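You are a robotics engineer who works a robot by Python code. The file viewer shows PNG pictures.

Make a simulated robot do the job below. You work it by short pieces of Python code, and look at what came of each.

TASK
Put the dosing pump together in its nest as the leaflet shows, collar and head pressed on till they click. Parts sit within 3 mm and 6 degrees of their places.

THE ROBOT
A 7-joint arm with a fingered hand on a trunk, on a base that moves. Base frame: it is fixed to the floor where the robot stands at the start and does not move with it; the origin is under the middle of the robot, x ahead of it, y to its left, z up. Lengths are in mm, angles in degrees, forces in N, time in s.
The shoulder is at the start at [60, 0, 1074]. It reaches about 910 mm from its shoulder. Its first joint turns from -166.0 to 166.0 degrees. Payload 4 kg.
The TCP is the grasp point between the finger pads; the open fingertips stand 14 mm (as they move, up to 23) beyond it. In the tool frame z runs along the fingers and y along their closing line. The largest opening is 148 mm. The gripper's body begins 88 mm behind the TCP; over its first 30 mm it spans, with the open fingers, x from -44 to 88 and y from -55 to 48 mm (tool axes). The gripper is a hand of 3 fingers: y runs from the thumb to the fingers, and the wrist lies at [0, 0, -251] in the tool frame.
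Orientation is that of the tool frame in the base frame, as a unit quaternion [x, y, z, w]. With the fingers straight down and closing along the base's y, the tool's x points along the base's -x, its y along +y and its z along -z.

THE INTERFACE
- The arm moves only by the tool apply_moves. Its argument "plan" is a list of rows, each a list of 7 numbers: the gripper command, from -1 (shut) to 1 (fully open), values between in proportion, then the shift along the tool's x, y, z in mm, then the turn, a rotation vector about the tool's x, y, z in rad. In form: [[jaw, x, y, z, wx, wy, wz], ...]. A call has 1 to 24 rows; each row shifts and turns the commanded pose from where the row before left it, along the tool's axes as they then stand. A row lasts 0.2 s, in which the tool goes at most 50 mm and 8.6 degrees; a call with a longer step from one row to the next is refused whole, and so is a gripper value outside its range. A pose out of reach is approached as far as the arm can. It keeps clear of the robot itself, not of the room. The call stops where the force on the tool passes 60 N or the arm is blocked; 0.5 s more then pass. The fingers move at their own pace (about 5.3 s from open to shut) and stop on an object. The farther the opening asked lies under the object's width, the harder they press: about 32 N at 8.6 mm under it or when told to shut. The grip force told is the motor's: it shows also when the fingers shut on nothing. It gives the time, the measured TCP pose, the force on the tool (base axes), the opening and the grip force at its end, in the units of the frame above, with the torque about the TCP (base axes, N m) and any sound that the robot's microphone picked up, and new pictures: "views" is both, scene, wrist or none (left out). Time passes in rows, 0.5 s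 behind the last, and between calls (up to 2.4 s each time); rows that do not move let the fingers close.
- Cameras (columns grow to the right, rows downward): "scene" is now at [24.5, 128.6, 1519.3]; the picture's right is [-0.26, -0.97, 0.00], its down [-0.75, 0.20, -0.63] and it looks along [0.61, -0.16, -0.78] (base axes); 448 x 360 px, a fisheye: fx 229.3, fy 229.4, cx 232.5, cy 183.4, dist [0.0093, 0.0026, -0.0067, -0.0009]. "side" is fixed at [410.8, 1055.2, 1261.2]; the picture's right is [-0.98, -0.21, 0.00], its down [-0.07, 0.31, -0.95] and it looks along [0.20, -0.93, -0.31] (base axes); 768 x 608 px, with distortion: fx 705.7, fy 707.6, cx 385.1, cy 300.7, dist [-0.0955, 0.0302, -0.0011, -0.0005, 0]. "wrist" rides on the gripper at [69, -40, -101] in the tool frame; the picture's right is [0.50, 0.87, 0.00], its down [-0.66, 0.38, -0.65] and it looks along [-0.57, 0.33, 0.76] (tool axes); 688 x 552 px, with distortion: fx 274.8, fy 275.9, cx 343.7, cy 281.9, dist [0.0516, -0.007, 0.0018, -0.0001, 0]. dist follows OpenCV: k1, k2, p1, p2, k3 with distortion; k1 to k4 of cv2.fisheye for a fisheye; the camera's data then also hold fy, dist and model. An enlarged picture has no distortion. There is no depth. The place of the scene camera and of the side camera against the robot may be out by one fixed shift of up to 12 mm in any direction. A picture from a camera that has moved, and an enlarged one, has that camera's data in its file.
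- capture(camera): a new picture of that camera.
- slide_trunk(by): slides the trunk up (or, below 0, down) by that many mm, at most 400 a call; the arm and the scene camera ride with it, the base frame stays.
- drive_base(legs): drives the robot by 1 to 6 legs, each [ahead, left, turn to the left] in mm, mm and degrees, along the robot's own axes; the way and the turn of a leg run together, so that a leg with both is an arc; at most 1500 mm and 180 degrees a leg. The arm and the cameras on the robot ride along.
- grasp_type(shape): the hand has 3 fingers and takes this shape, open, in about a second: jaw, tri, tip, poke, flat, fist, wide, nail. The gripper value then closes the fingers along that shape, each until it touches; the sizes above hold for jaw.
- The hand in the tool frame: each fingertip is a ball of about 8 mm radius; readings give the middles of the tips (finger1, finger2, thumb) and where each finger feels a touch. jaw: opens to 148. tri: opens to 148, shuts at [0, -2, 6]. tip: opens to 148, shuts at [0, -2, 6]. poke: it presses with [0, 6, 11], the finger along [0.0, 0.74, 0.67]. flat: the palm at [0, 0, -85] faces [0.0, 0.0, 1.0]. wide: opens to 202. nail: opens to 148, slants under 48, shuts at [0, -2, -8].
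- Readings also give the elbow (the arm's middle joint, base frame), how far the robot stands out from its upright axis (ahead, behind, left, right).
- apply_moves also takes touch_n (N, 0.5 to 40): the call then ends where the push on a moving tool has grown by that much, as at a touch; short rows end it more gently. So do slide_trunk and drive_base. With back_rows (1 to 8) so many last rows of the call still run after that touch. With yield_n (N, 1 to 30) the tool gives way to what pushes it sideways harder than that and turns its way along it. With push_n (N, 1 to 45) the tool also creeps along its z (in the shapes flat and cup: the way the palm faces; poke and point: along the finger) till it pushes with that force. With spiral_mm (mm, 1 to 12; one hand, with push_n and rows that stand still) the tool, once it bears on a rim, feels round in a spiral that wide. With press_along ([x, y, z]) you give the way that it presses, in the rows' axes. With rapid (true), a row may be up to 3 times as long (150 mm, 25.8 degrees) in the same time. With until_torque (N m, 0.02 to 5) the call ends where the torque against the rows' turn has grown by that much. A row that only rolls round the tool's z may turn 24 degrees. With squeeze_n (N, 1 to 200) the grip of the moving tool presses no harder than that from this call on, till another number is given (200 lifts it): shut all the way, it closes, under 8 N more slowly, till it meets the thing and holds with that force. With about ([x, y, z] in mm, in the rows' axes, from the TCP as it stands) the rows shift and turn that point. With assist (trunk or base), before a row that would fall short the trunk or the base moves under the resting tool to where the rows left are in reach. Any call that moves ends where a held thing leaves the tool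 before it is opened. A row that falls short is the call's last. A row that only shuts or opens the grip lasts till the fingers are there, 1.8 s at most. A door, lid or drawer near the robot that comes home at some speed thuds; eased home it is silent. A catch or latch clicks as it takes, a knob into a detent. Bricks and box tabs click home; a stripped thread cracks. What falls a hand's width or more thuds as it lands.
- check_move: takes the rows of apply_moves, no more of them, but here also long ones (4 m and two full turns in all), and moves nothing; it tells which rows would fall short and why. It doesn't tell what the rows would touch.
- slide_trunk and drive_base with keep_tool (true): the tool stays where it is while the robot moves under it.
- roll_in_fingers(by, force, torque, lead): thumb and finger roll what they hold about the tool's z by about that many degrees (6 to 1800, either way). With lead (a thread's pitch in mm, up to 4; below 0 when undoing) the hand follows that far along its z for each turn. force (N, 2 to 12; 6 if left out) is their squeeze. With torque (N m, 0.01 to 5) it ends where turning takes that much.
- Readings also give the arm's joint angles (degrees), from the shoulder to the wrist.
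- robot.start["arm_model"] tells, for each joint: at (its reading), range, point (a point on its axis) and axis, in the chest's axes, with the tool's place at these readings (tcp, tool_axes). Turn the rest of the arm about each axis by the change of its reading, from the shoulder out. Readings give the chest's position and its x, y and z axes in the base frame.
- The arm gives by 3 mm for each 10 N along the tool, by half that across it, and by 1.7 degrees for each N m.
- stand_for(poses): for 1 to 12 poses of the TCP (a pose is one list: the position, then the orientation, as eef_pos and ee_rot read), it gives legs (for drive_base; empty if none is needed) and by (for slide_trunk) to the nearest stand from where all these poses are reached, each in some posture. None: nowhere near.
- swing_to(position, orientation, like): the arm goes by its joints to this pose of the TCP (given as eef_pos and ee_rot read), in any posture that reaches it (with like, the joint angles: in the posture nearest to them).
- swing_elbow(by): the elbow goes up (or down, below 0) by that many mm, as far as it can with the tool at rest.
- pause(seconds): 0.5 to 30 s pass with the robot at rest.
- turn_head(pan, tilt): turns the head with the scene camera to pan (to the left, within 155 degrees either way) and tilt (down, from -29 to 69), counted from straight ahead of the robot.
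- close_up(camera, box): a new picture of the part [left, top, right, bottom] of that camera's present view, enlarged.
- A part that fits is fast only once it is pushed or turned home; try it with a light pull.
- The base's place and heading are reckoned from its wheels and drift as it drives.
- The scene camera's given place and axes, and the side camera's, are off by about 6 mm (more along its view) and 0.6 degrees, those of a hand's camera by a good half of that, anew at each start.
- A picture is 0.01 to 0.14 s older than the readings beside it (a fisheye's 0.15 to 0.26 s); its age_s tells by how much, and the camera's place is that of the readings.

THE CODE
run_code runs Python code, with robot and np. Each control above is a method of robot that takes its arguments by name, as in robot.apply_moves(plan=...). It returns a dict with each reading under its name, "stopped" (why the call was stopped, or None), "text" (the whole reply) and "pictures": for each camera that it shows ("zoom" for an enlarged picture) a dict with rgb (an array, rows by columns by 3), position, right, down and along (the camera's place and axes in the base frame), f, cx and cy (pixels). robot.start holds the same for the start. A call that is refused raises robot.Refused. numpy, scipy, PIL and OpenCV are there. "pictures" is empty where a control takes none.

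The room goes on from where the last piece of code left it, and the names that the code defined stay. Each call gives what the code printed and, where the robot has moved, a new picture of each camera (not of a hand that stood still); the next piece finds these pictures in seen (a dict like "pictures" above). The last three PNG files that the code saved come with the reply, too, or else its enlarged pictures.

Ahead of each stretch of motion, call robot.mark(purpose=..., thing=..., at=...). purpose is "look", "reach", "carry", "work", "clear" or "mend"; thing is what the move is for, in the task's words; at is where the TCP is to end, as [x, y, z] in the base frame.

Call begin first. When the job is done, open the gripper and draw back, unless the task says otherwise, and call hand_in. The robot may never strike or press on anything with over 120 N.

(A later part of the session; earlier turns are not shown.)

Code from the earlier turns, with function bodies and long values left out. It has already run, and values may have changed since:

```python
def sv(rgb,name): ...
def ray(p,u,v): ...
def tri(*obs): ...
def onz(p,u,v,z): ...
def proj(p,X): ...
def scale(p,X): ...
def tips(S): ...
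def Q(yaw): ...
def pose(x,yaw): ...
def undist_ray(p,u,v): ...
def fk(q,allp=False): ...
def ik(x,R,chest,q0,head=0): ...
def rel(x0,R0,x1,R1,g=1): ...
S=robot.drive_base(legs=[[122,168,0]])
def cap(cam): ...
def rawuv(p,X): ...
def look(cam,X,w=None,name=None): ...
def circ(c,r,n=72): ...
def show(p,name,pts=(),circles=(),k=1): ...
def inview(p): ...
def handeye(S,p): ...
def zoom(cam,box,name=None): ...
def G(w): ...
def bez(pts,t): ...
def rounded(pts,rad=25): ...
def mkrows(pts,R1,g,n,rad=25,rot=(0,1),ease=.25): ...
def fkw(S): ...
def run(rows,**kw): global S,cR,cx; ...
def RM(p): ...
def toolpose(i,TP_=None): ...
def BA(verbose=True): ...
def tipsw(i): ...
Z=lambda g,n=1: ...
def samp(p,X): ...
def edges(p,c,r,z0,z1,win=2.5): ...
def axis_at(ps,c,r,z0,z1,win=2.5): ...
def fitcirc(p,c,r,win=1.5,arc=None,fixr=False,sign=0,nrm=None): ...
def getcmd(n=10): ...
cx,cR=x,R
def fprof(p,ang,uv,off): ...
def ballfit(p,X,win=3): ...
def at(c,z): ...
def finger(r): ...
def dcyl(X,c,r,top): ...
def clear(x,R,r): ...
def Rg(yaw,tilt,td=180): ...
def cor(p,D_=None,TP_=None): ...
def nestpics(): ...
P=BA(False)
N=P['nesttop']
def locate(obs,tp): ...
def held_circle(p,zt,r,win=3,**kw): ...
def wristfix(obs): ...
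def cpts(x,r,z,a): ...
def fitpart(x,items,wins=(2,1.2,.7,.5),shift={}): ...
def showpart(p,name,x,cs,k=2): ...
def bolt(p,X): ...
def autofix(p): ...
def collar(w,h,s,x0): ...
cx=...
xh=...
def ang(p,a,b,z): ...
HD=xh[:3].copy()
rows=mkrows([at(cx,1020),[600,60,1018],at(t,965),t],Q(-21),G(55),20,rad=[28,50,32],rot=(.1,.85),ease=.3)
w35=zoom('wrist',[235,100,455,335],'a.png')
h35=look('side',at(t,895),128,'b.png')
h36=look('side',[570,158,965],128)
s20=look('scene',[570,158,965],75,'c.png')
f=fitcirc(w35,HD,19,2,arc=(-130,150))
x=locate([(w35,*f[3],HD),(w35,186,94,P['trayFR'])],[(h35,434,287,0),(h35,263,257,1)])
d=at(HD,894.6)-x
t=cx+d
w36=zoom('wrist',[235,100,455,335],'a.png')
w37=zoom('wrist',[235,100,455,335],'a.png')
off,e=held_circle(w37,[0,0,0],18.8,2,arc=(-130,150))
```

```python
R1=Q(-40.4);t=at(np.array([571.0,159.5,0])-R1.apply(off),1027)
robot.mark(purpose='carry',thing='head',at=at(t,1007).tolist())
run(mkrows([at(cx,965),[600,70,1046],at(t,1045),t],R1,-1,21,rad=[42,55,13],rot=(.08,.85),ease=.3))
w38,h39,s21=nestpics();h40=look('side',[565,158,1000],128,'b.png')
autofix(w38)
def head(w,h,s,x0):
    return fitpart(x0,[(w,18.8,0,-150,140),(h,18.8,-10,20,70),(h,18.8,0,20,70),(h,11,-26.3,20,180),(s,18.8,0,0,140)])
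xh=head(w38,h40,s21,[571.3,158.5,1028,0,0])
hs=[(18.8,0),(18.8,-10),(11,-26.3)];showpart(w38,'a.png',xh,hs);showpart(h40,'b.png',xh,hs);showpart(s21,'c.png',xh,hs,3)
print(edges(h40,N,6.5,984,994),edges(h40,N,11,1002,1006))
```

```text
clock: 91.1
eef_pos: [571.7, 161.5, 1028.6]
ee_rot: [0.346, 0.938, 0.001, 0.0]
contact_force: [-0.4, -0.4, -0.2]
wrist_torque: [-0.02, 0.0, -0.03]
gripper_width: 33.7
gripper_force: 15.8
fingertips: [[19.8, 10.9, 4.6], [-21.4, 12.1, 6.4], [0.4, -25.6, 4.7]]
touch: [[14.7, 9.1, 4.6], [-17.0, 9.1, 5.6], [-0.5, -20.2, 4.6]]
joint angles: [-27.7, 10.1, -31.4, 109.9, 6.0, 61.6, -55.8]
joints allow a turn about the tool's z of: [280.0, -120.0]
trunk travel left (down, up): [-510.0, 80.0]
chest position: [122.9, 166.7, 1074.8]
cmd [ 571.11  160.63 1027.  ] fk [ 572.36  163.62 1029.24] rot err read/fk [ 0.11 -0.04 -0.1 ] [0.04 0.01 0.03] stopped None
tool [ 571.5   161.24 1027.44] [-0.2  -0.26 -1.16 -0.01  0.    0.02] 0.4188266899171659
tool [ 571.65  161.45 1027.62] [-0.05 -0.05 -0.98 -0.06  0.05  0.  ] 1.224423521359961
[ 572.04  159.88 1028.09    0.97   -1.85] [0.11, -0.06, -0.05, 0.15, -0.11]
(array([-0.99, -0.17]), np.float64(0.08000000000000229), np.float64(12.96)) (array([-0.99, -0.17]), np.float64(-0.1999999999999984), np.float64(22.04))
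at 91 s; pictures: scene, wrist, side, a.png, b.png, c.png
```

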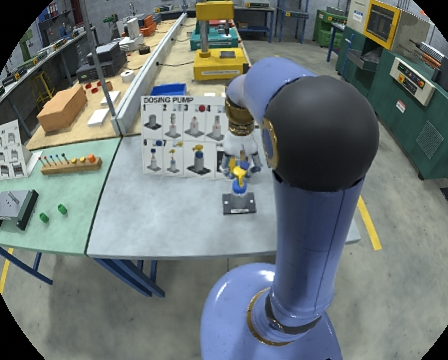

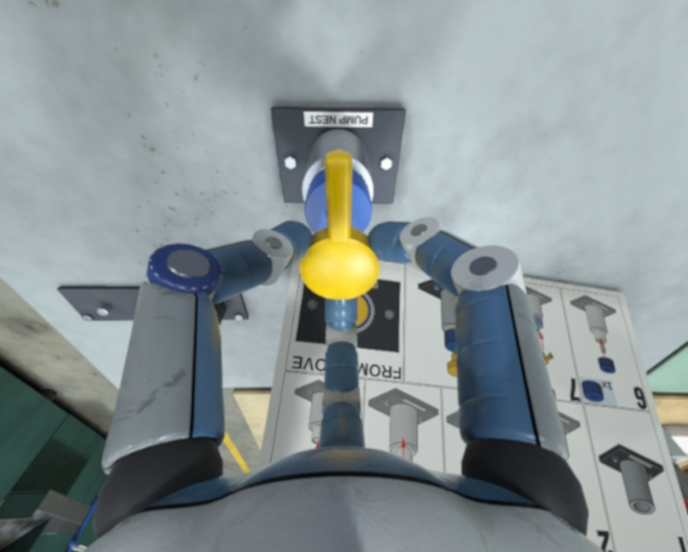

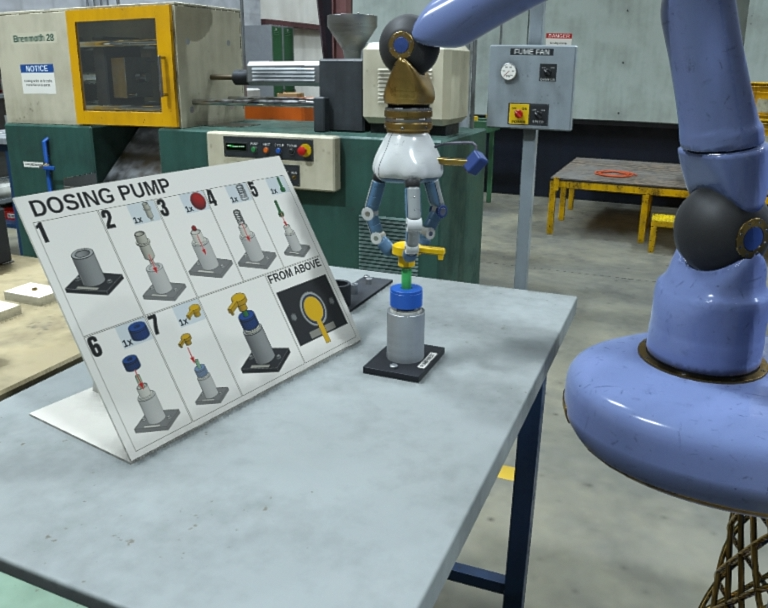

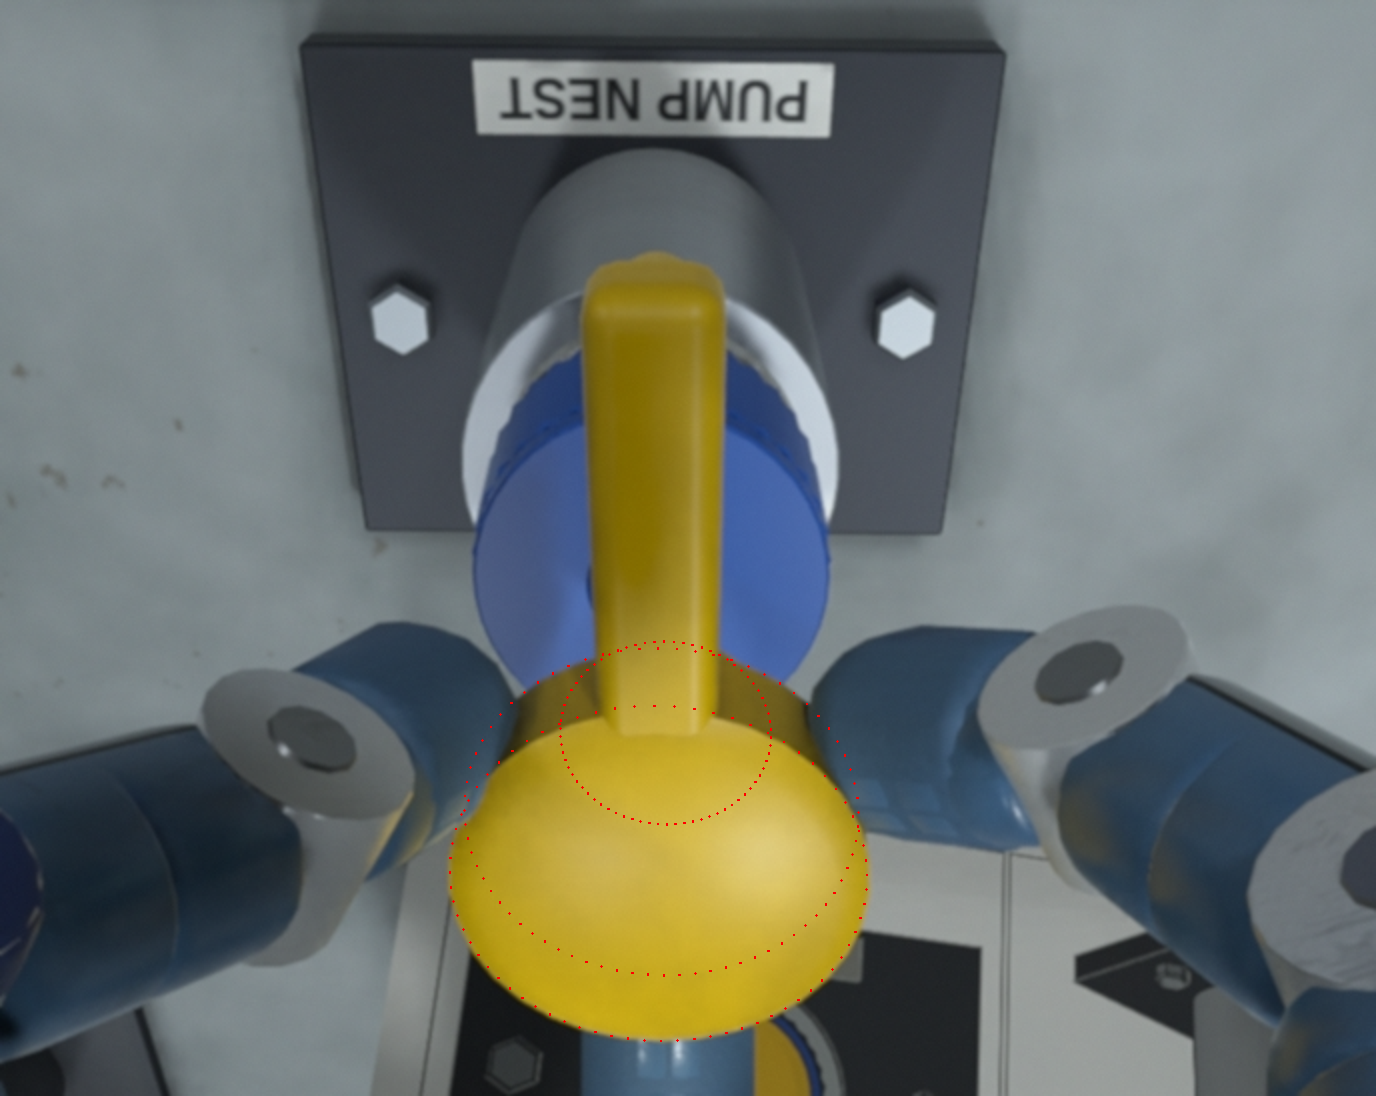

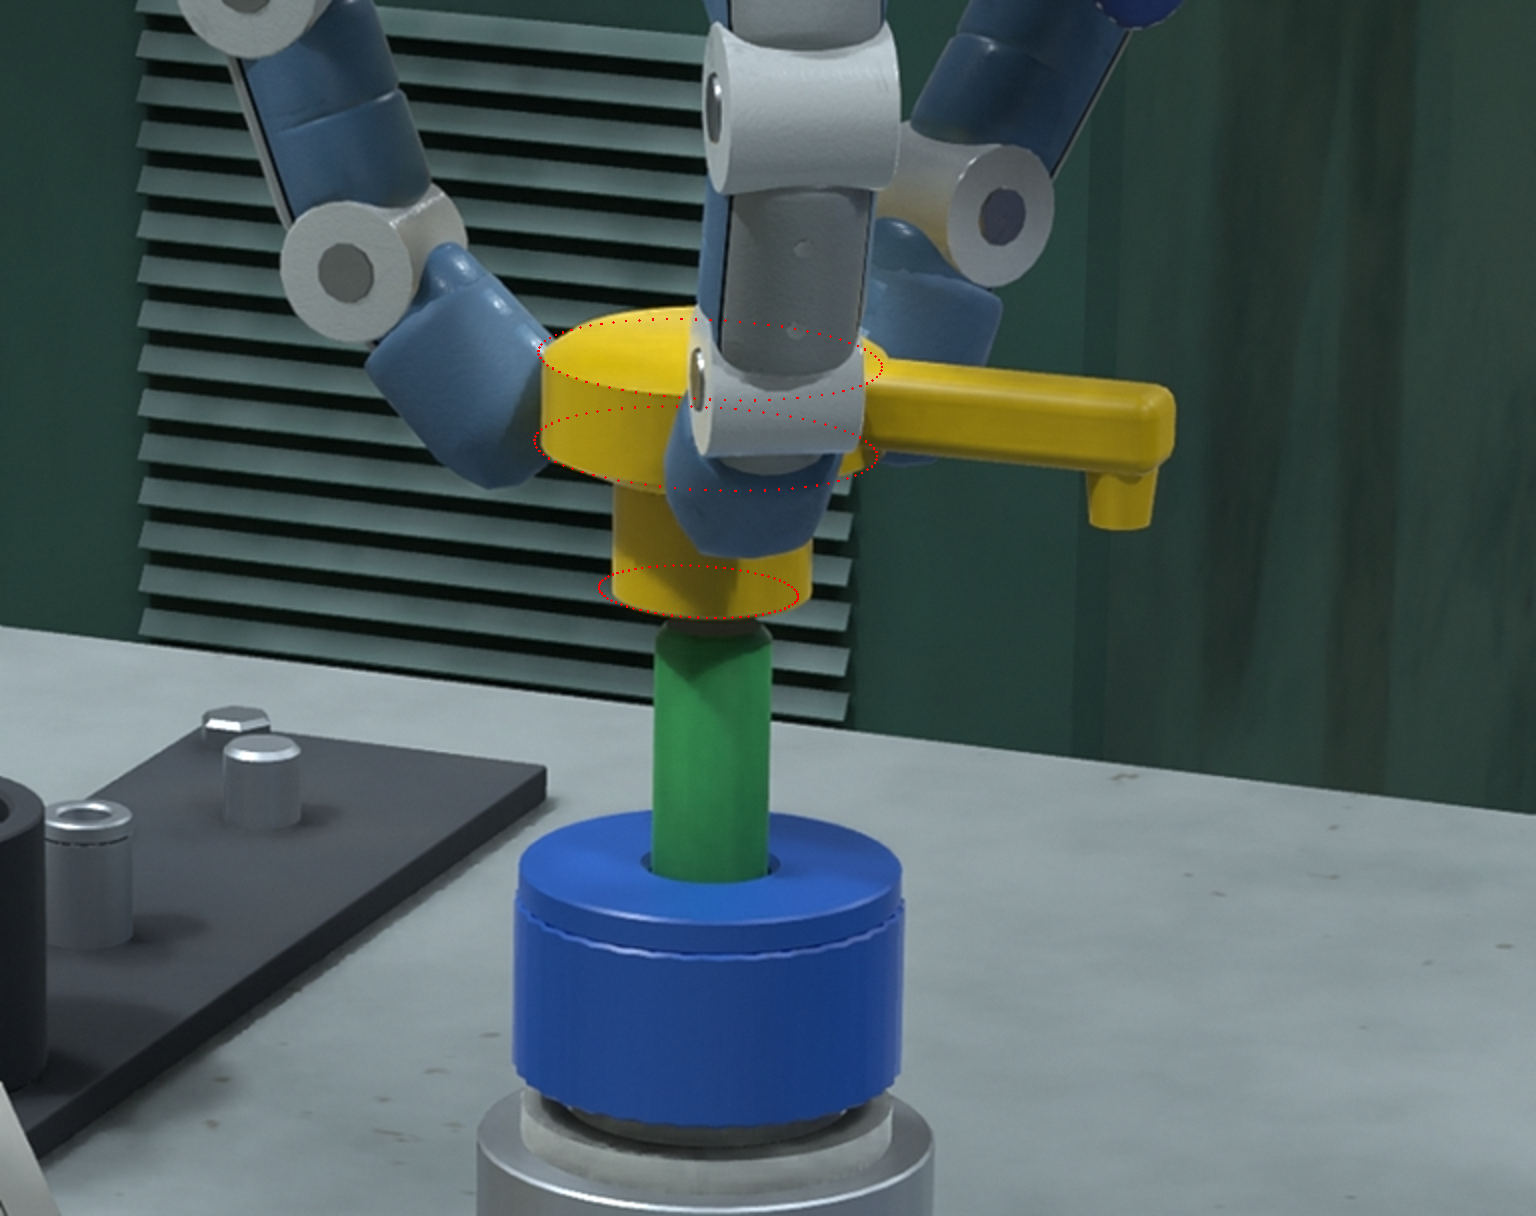

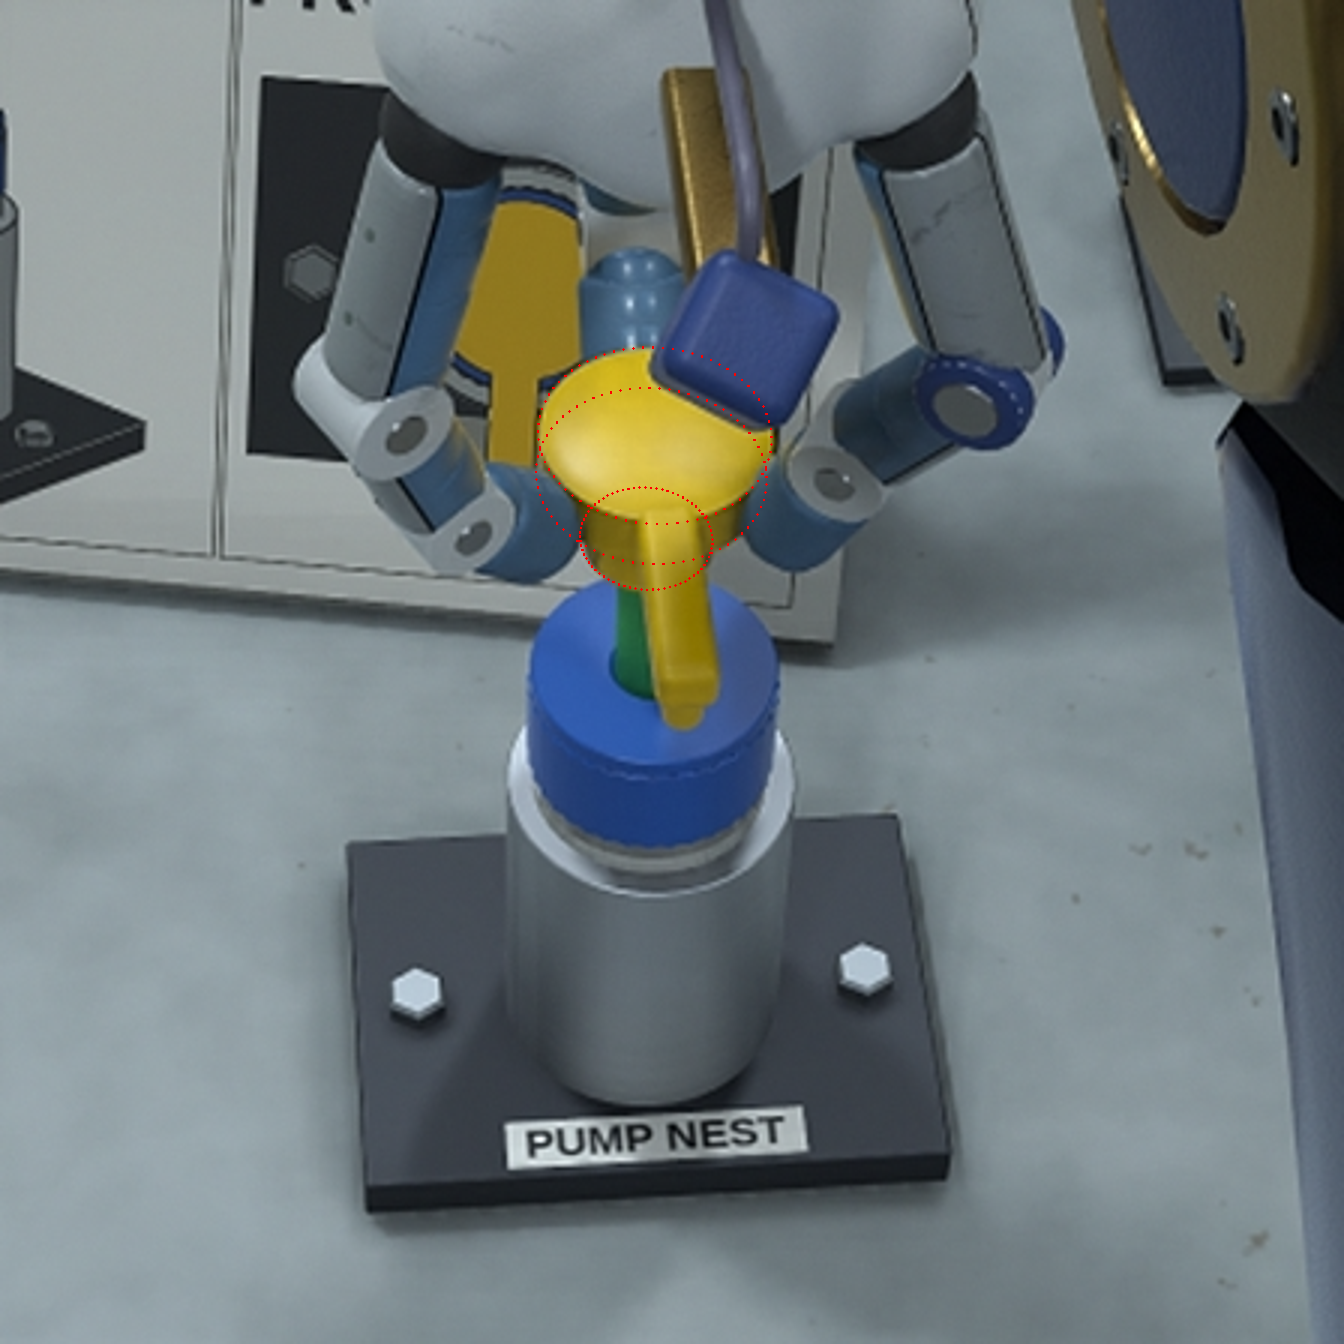

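```python
print('spout',ang(w38,(329.5,366),(327.3,160),1027.5))
t=cx+[-.1,-1.3,0]
robot.mark(purpose='work',thing='head',at=at(t,1007).tolist())
rows=[[-1]+cR.inv().apply(d).tolist()+[0,0,0] for d in [[-.1,-1.3,-1]]+[[0,0,-1.5],[0,0,-2]]+[[0,0,-3]]*4+[[0,0,-2]]*3]
run(rows,touch_n=8)
w39,h41,s22=nestpics()
```

```text
spout 169.6349760388392
clock: 93.3
eef_pos: [570.8, 160.3, 1013.1]
ee_rot: [0.346, 0.938, 0.001, 0.0]
contact_force: [0.0, 0.1, 0.2]
wrist_torque: [-0.01, 0.0, 0.01]
gripper_width: 34.5
gripper_force: 22.1
fingertips: [[19.8, 10.9, 4.6], [-20.1, 12.2, 4.7], [0.0, -24.1, 4.8]]
touch: [[16.0, 8.8, 5.4], [-16.3, 8.7, 5.1], [-0.3, -19.3, 5.2]]
joint angles: [-30.0, 11.5, -34.5, 111.4, 7.6, 59.3, -57.5]
joints allow a turn about the tool's z of: [280.0, -120.0]
trunk travel left (down, up): [-510.0, 80.0]
chest position: [122.8, 166.7, 1074.8]
stopped in row 8: the force on the tool changed by as much as was asked; the commanded pose now lies on the row's line, as far along as the tool got
cmd [ 571.01  159.33 1004.5 ] fk [ 572.22  162.09 1015.13] rot err read/fk [ 0.11 -0.04 -0.1 ] [ 0.05 -0.01  0.04] stopped stopped in row 8: the force on the tool changed by as much as was asked; the commanded pose now lies on the row's line, as far along as the tool got
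at 93 s; pictures: scene, wrist, side, a.png, b.png, c.png
```

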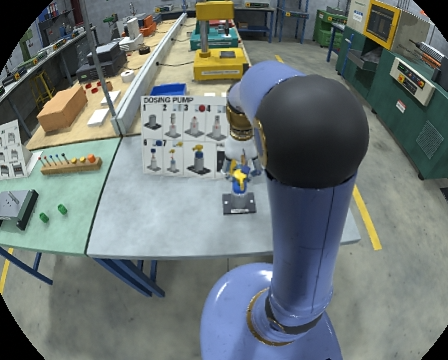

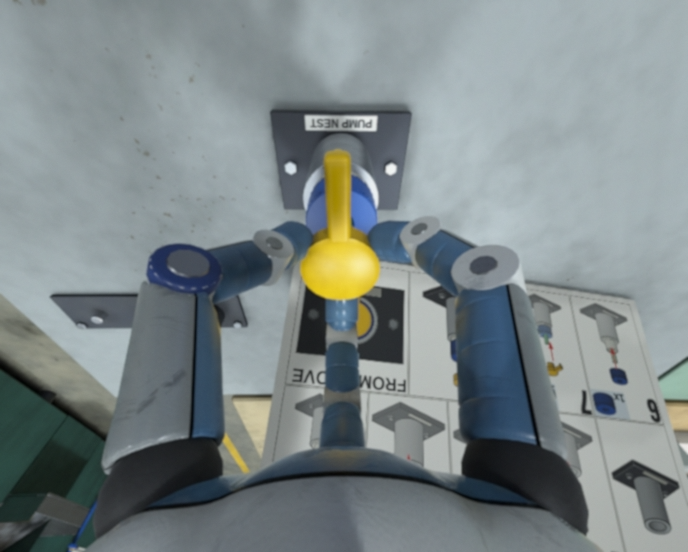

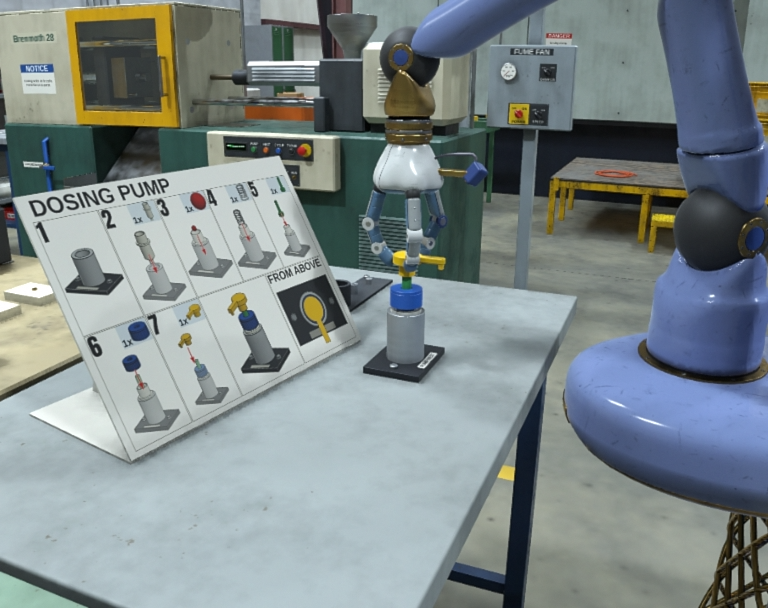

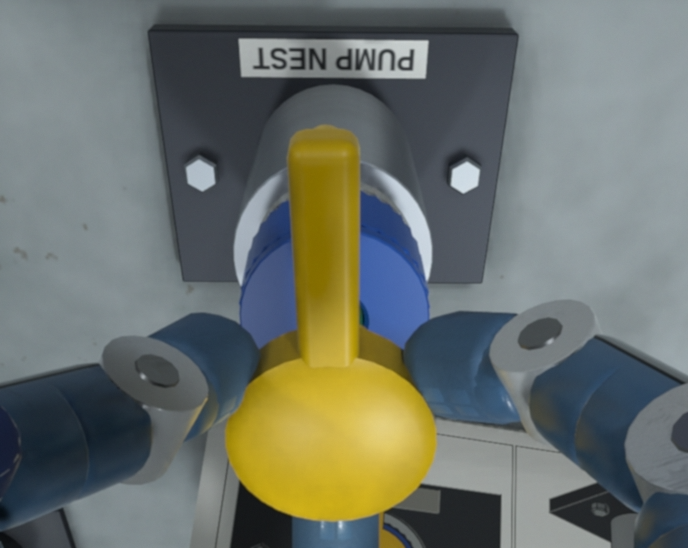

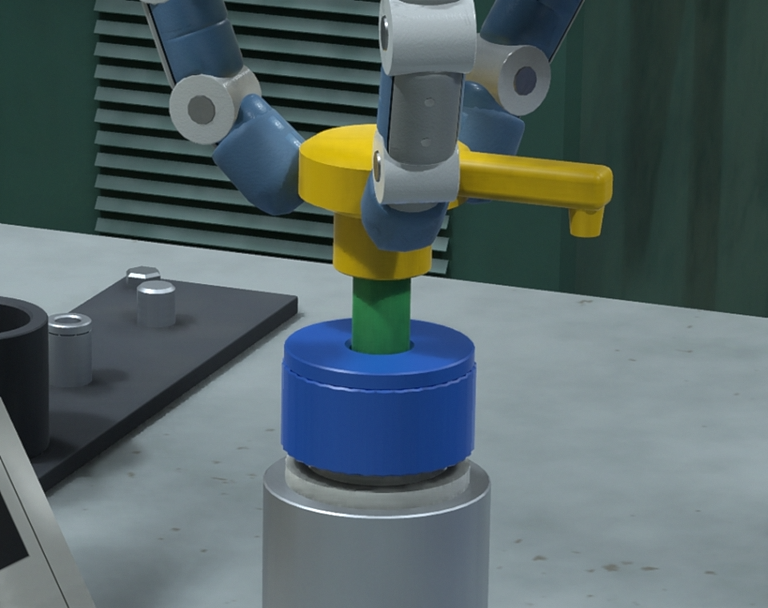

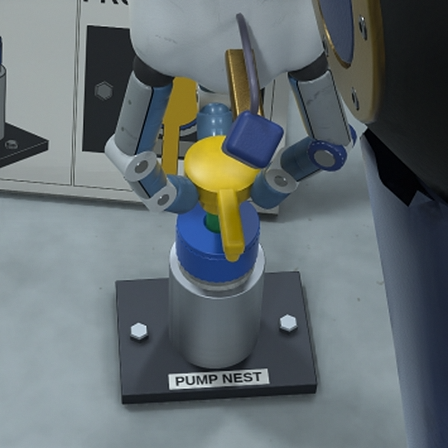

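```python
x,R,e=getcmd(15);print(x,e);cx=x
robot.mark(purpose='work',thing='head',at=(cx-[0,0,7]).tolist())
run(mkrows([cx-[0,0,8]],None,-1,8,ease=0),touch_n=22)
w40,h42,s23=nestpics()
```

```text
[ 571.3   159.61 1013.61] 0.31901307718525623
clock: 95.2
eef_pos: [571.3, 158.9, 1009.7]
ee_rot: [0.346, 0.938, 0.002, 0.001]
contact_force: [-0.5, 0.5, 9.3]
wrist_torque: [-0.01, 0.04, 0.0]
gripper_width: 34.4
gripper_force: 22.2
fingertips: [[19.8, 10.9, 4.6], [-20.3, 10.5, 4.6], [0.0, -24.1, 4.8]]
touch: [[16.1, 8.9, 4.0], [-16.1, 8.8, 5.0], [0.0, -20.5, 5.0]]
joint angles: [-29.8, 11.9, -34.3, 111.8, 7.9, 58.6, -57.8]
joints allow a turn about the tool's z of: [280.0, -120.0]
trunk travel left (down, up): [-510.0, 80.0]
chest position: [122.4, 166.5, 1074.1]
heard: snap
cmd [ 571.3   159.61 1005.61] fk [ 572.3   162.52 1010.61] rot err read/fk [ 0.18 -0.19 -0.1 ] [0.07 0.03 0.14] stopped None
at 95 s; pictures: scene, wrist, side, a.png, b.png, c.png
```

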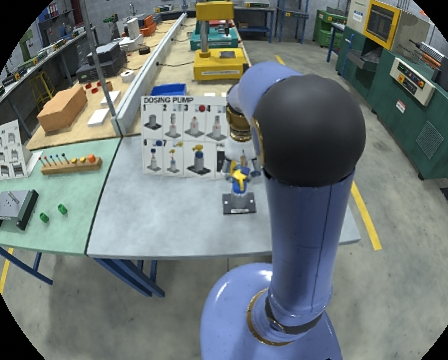

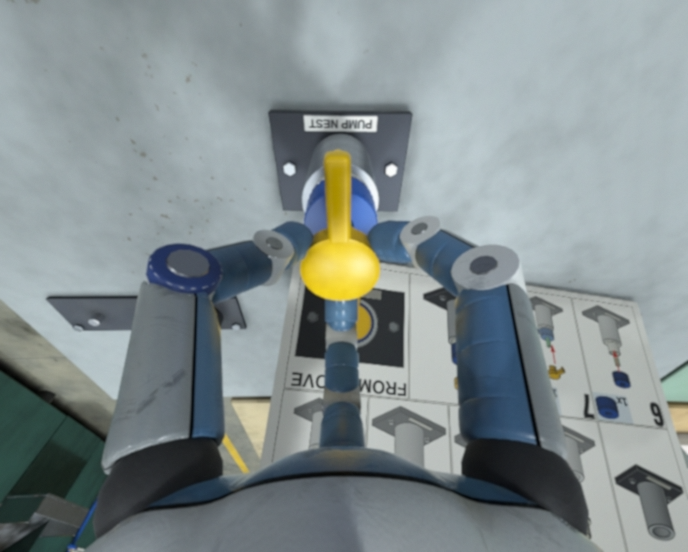

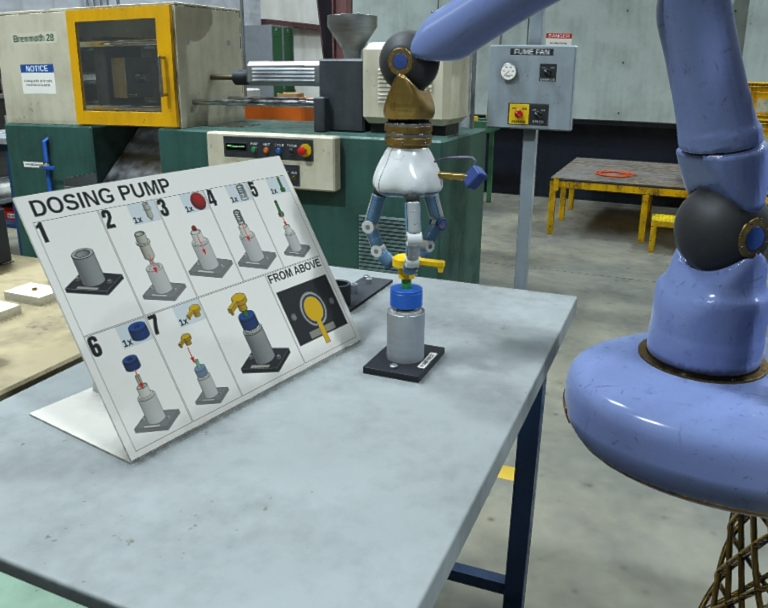

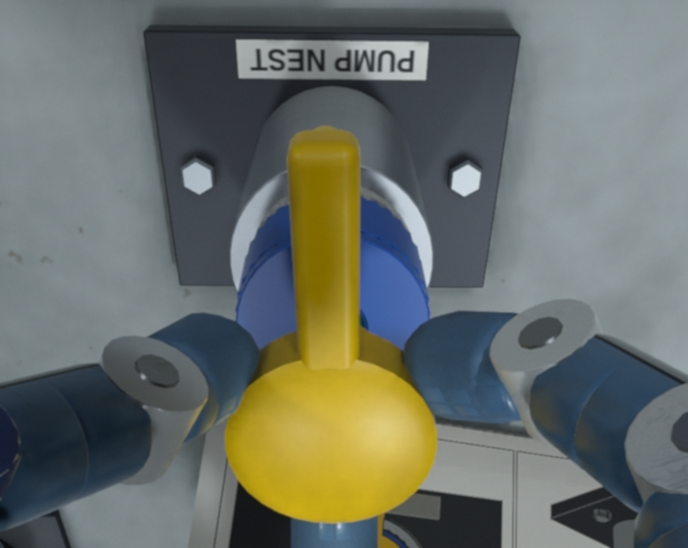

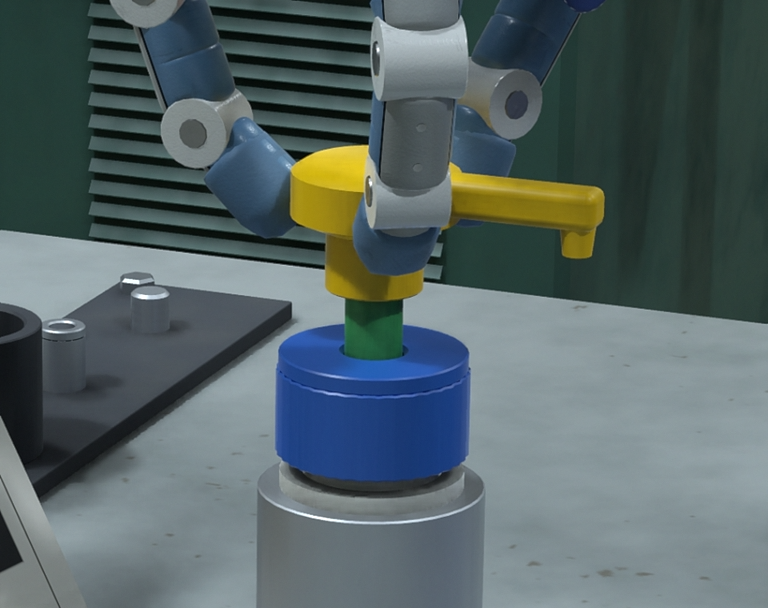

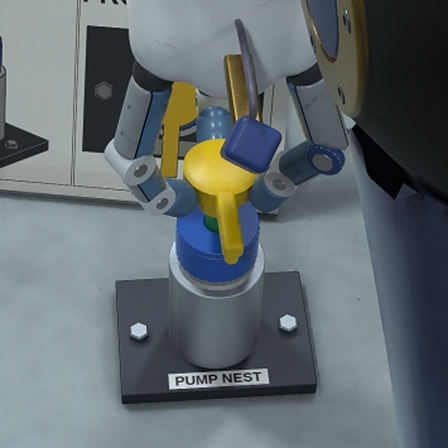

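```python
box=[346,235,474,336];ha=zoom('side',box)
robot.mark(purpose='work',thing='head',at=(cx+[0,0,7]).tolist())
run(mkrows([cx+[0,0,7]],None,-1,4,ease=0)+Z(-1,2))
hb=zoom('side',box);sv(np.hstack([ha['rgb'][:,190:640],hb['rgb'][:,190:640]]),'a.png')
```

```text
clock: 96.4
eef_pos: [571.3, 158.5, 1012.0]
ee_rot: [0.346, 0.938, 0.002, 0.0]
contact_force: [0.8, 0.0, -0.4]
mean force: [-0.22, 0.07, 0.04]
wrist_torque: [0.02, -0.02, 0.03]
gripper_width: 34.2
gripper_force: 15.0
fingertips: [[19.8, 10.9, 4.6], [-20.7, 10.8, 5.4], [0.7, -25.1, 4.9]]
touch: [[15.5, 9.1, 4.9], [-16.9, 8.7, 5.5], [-0.5, -19.9, 4.2]]
joint angles: [-29.7, 11.6, -34.3, 111.6, 7.7, 59.0, -57.7]
joints allow a turn about the tool's z of: [280.0, -120.0]
trunk travel left (down, up): [-510.0, 80.0]
chest position: [122.9, 166.5, 1074.1]
cmd [ 571.3   159.61 1012.61] fk [ 572.09  161.54 1013.38] rot err read/fk [ 0.22 -0.08 -0.1 ] [ 0.09 -0.01  0.06] stopped None
at 96 s; pictures: scene, wrist, side, a.png
```

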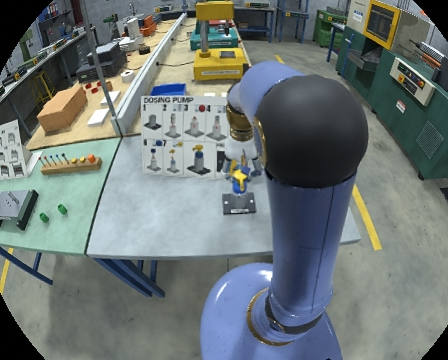

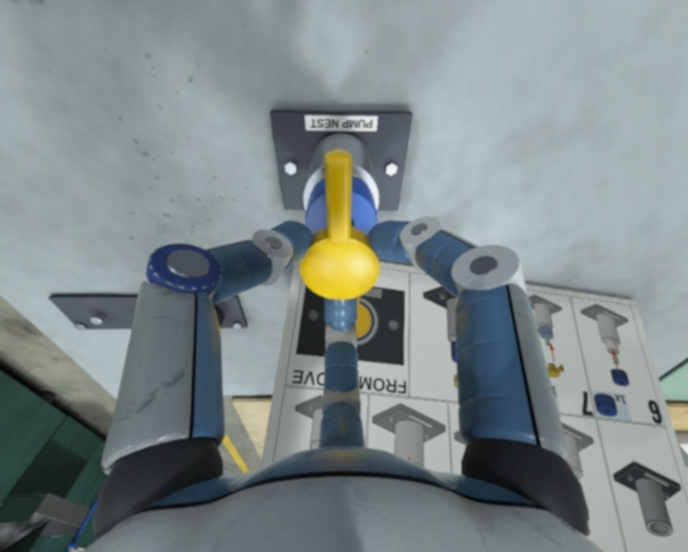

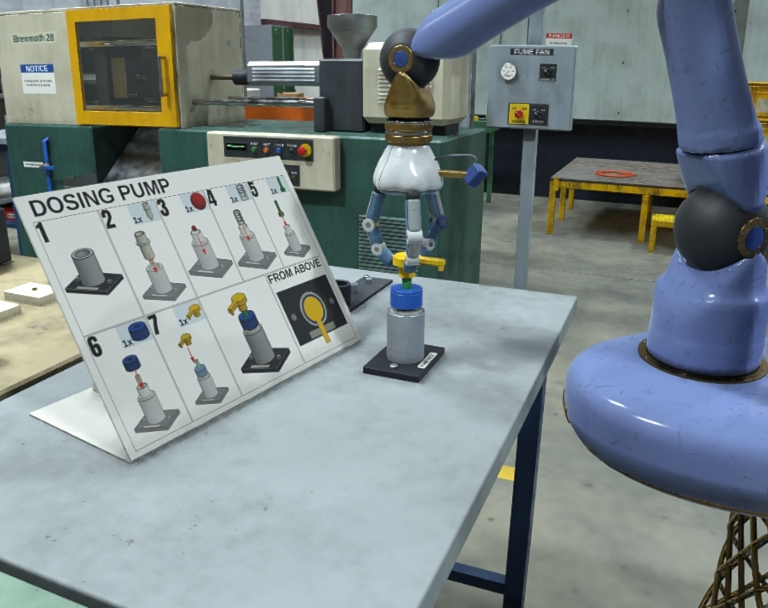

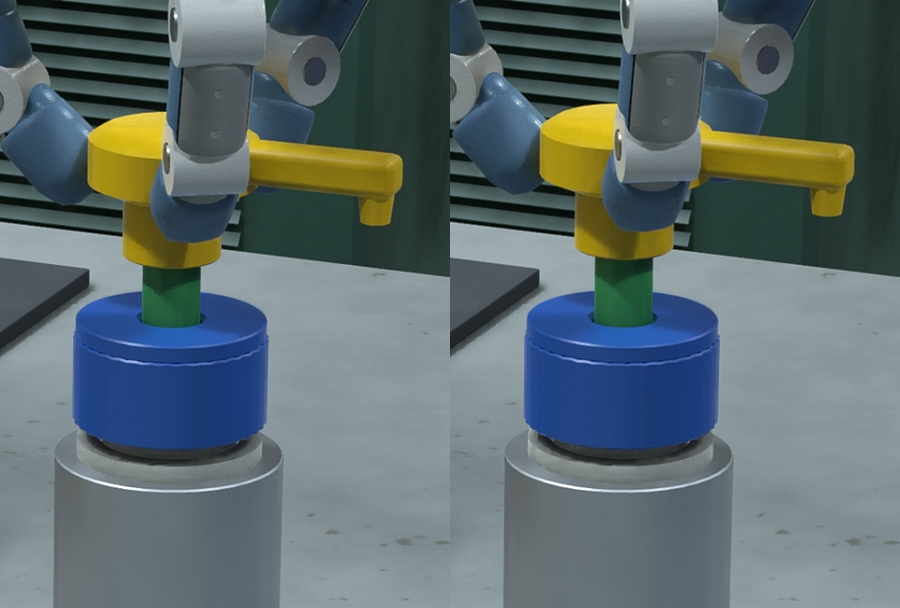

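```python
robot.mark(purpose='work',thing='head',at=(cx+[0,0,15]).tolist())
run(mkrows([cx+[0,0,15]],None,-1,4,ease=0),touch_n=3)
hc=zoom('side',box,'a.png')
```

```text
clock: 97.6
eef_pos: [571.5, 158.8, 1026.9]
ee_rot: [0.346, 0.938, 0.002, 0.0]
contact_force: [0.1, 0.4, -0.1]
wrist_torque: [-0.02, -0.01, -0.02]
gripper_width: 34.6
gripper_force: 15.5
fingertips: [[19.8, 10.9, 4.6], [-20.7, 10.8, 5.4], [0.7, -25.1, 4.9]]
touch: [[15.7, 9.3, 5.2], [-15.9, 9.4, 6.6], [-0.2, -20.1, 5.1]]
joint angles: [-30.0, 10.2, -34.3, 110.0, 6.7, 61.7, -56.7]
joints allow a turn about the tool's z of: [280.0, -120.0]
trunk travel left (down, up): [-510.0, 80.0]
chest position: [122.9, 166.5, 1074.2]
cmd [ 571.3   159.61 1027.61] fk [ 571.67  162.17 1029.83] rot err read/fk [ 0.22 -0.08 -0.1 ] [ 0.17 -0.02  0.03] stopped None
at 98 s; pictures: scene, wrist, side, a.png
```

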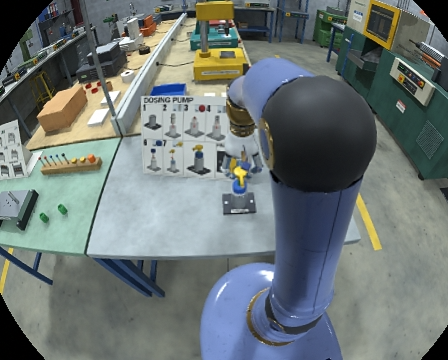

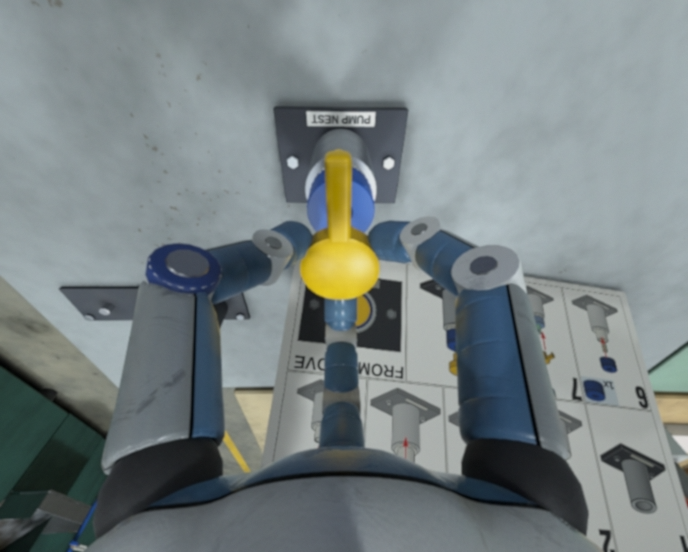

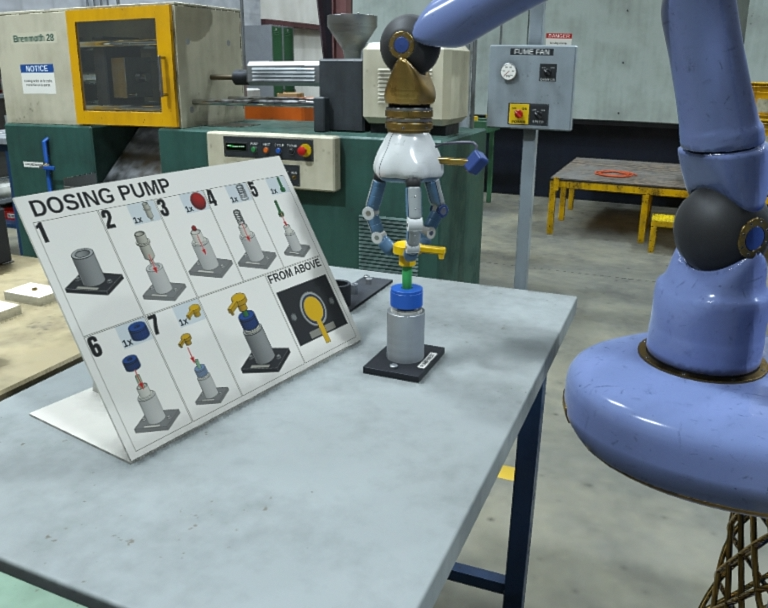

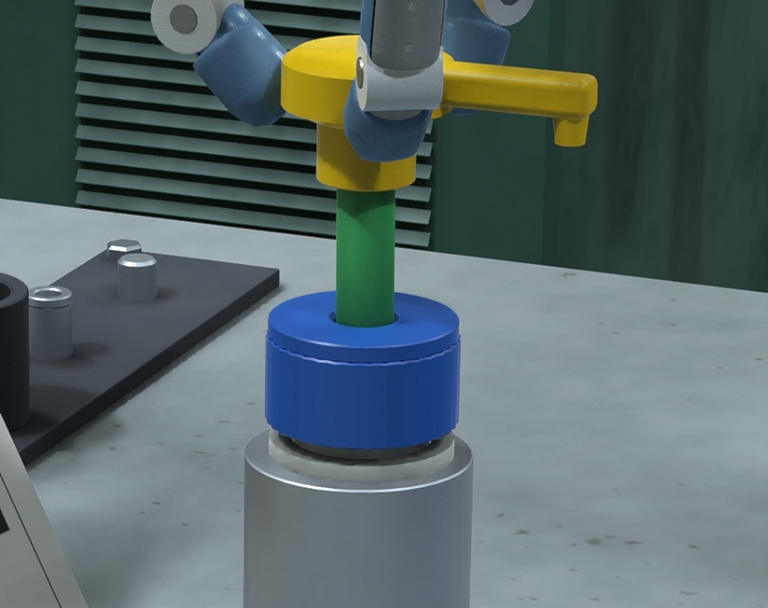

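```python
robot.mark(purpose='work',thing='head',at=at(cx,1008).tolist())
run(mkrows([at(cx,1007.8)],None,-1,6,ease=.35),touch_n=8)
if S['stopped']: cx=getcmd(15)[0]
w41,h43,s24=nestpics();autofix(w41);hd2=zoom('side',box);sv(np.hstack([ha['rgb'][:,190:640],hd2['rgb'][:,190:640]]),'b.png')
```

```text
clock: 99.3
eef_pos: [571.4, 159.7, 1009.9]
ee_rot: [0.346, 0.938, 0.002, 0.001]
contact_force: [-0.4, 0.3, 2.5]
wrist_torque: [0.01, -0.01, -0.02]
gripper_width: 34.6
gripper_force: 22.1
fingertips: [[21.1, 11.5, 4.9], [-20.0, 10.8, 6.1], [0.7, -25.1, 4.9]]
touch: [[15.9, 8.6, 4.4], [-16.8, 9.2, 6.0], [0.2, -20.3, 5.2]]
joint angles: [-29.4, 11.6, -33.9, 111.9, 7.7, 58.6, -57.6]
joints allow a turn about the tool's z of: [280.0, -120.0]
trunk travel left (down, up): [-510.0, 80.0]
chest position: [122.7, 166.5, 1074.2]
cmd [ 571.3   159.61 1007.8 ] fk [ 571.76  161.96 1011.57] rot err read/fk [ 0.18 -0.19 -0.1 ] [ 0.13 -0.07  0.02] stopped None
tool [ 570.73  158.94 1009.43] [-0.67 -0.76 -0.47 -0.01  0.01  0.02] 0.3084717657471642
tool [ 570.85  159.18 1009.63] [-0.55 -0.52 -0.27 -0.08  0.06  0.  ] 1.378308456007052
at 99 s; pictures: scene, wrist, side, a.png, c.png, b.png
```

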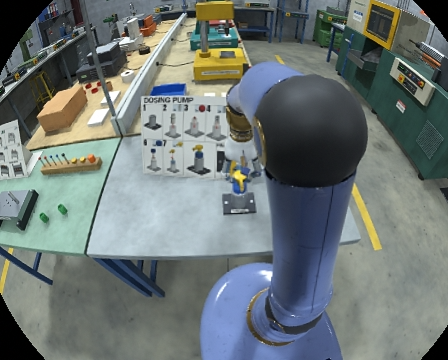

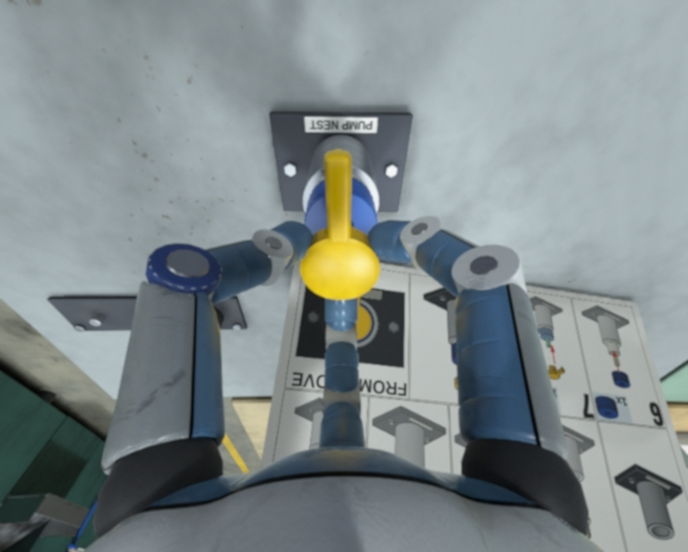

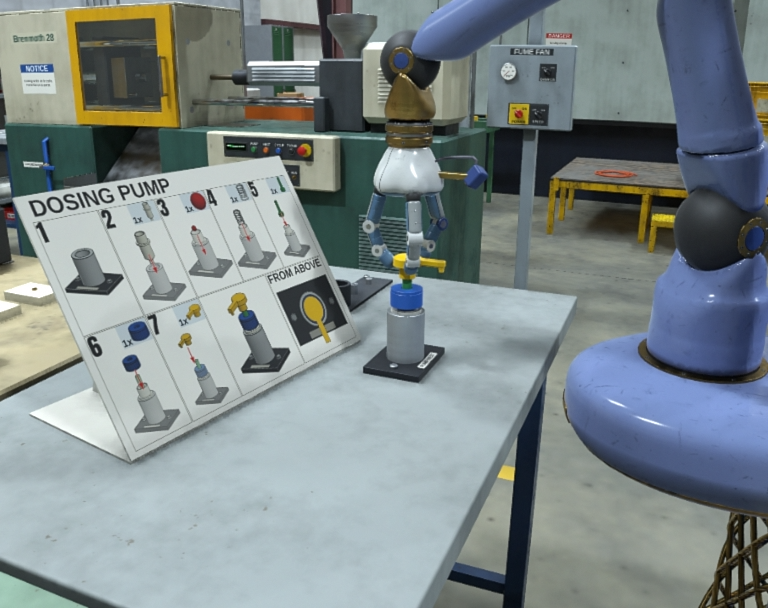

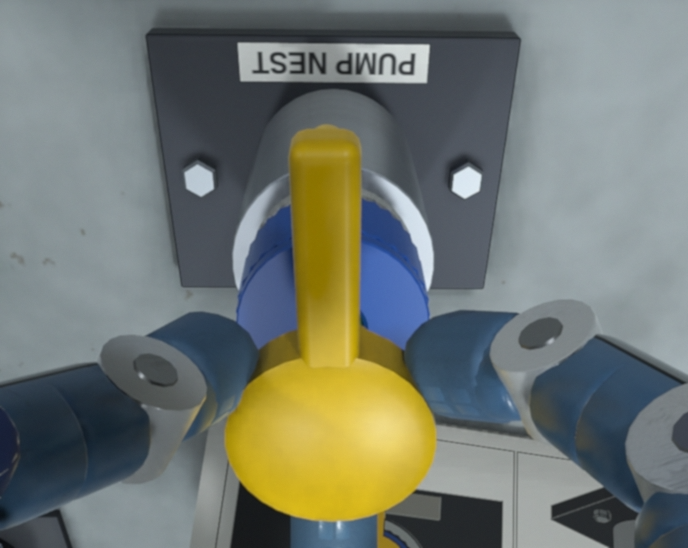

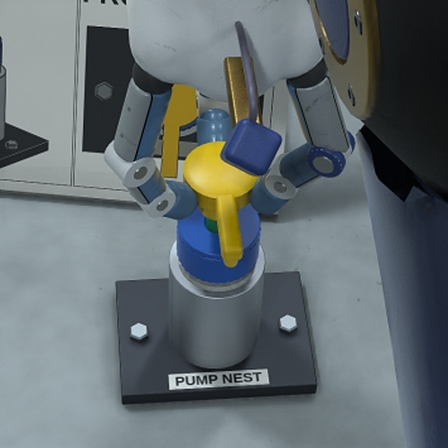

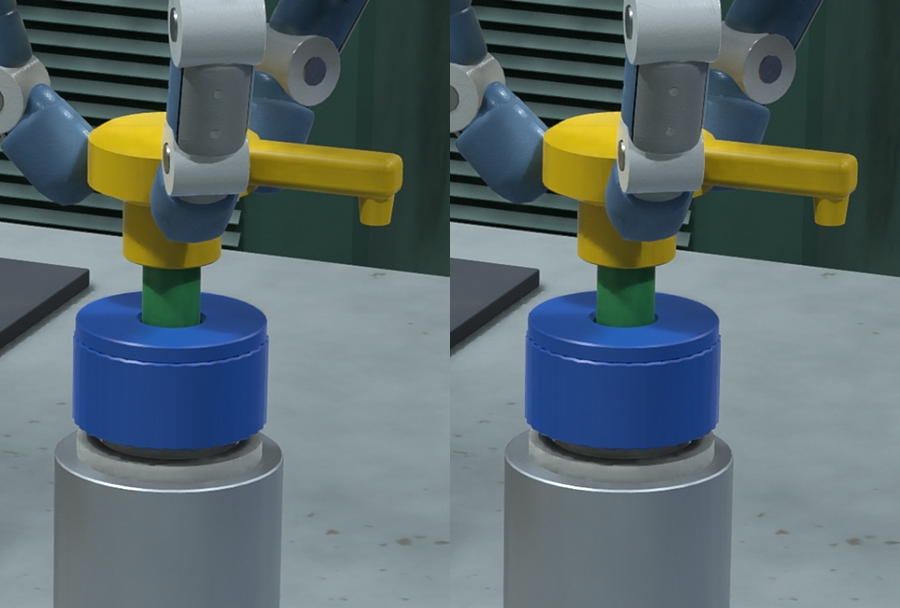

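```python
print('spout',ang(w41,(328.5,366),(325.5,158),1009.8))
robot.mark(purpose='clear',thing='head',at=[500,90,1130])
run(Z(G(58)))
run(mkrows([at(cx,1085),[500,90,1130]],None,1,13,rad=45,ease=.35))
h44=look('side',[565,158,960],150,'b.png');s25=look('scene',[570,158,965],75,'c.png');w42=look('wrist',[565,158,960],190,'a.png')
for a in[(26,880,895),(21.7,950,962),(6.5,974,980),(11,986,992),(18.8,1001,1009)]: axis_at([h44,s25],N,*a,win=2.5)
print(fitpart([571.3,158.5,1010,0,0],[(h44,18.8,-10,20,140),(h44,18.8,0,20,140),(h44,11,-26.3,20,180),(s25,18.8,0,-150,140)]))
```

```text
spout 169.76327577340598
clock: 100.7
eef_pos: [571.4, 159.4, 1007.7]
ee_rot: [0.346, 0.938, 0.001, 0.0]
contact_force: [-0.4, 0.0, 0.4]
mean force: [-0.11, 0.07, 1.63]
wrist_torque: [-0.06, 0.04, -0.03]
gripper_width: 58.6
gripper_force: 0.2
fingertips: [[31.6, 17.6, 6.0], [-31.2, 17.3, 5.8], [0.3, -36.9, 6.5]]
joint angles: [-29.4, 11.7, -33.8, 112.0, 7.7, 58.5, -57.7]
joints allow a turn about the tool's z of: [280.0, -120.0]
trunk travel left (down, up): [-510.0, 80.0]
chest position: [122.9, 166.5, 1074.1]
cmd [ 571.3   159.61 1007.8 ] fk [ 571.42  162.52 1010.41] rot err read/fk [ 0.11 -0.04 -0.1 ] [0.09 0.03 0.21] stopped None
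clock: 103.6
eef_pos: [500.2, 91.5, 1129.0]
ee_rot: [0.346, 0.938, 0.002, 0.0]
contact_force: [0.5, 0.5, 0.4]
wrist_torque: [-0.03, -0.02, 0.01]
gripper_width: 147.7
gripper_force: 0.1
fingertips: [[71.0, 41.2, 7.2], [-71.2, 40.8, 6.1], [-0.4, -81.9, 6.4]]
joint angles: [-26.5, -7.5, -35.8, 108.1, -4.3, 78.0, -57.8]
joints allow a turn about the tool's z of: [230.0, -170.0]
trunk travel left (down, up): [-510.0, 80.0]
chest position: [122.8, 166.5, 1074.2]
cmd [ 500.   90. 1130.] fk [ 500.73   93.6  1131.41] rot err read/fk [ 0.22 -0.08 -0.1 ] [ 0.17 -0.05  0.03] stopped None
z 880-895 [571.66 158.07] off [0.   0.24] dia [51.72 52.2 ]
z 950-962 [571.04 158.06] off [0.62 0.44] dia [43.56 43.36]
z 974-980 [570.43 158.72] off [1.1 0. ] dia [12.84 17.04]
z 986-992 [570.38 158.8 ] off [ 1.14 -0.06] dia [22.   18.08]
z 1001-1009 [572.01 158.86] off [-0.48 -0.62] dia [34.76 34.8 ]
[ 570.38  158.   1011.17    1.24   -0.16] [-0.06, -0.02, 0.06, 0.02]
[ 570.38  158.   1011.17    1.24   -0.16]
at 104 s; pictures: scene, wrist, side, b.png, c.png, a.png
```

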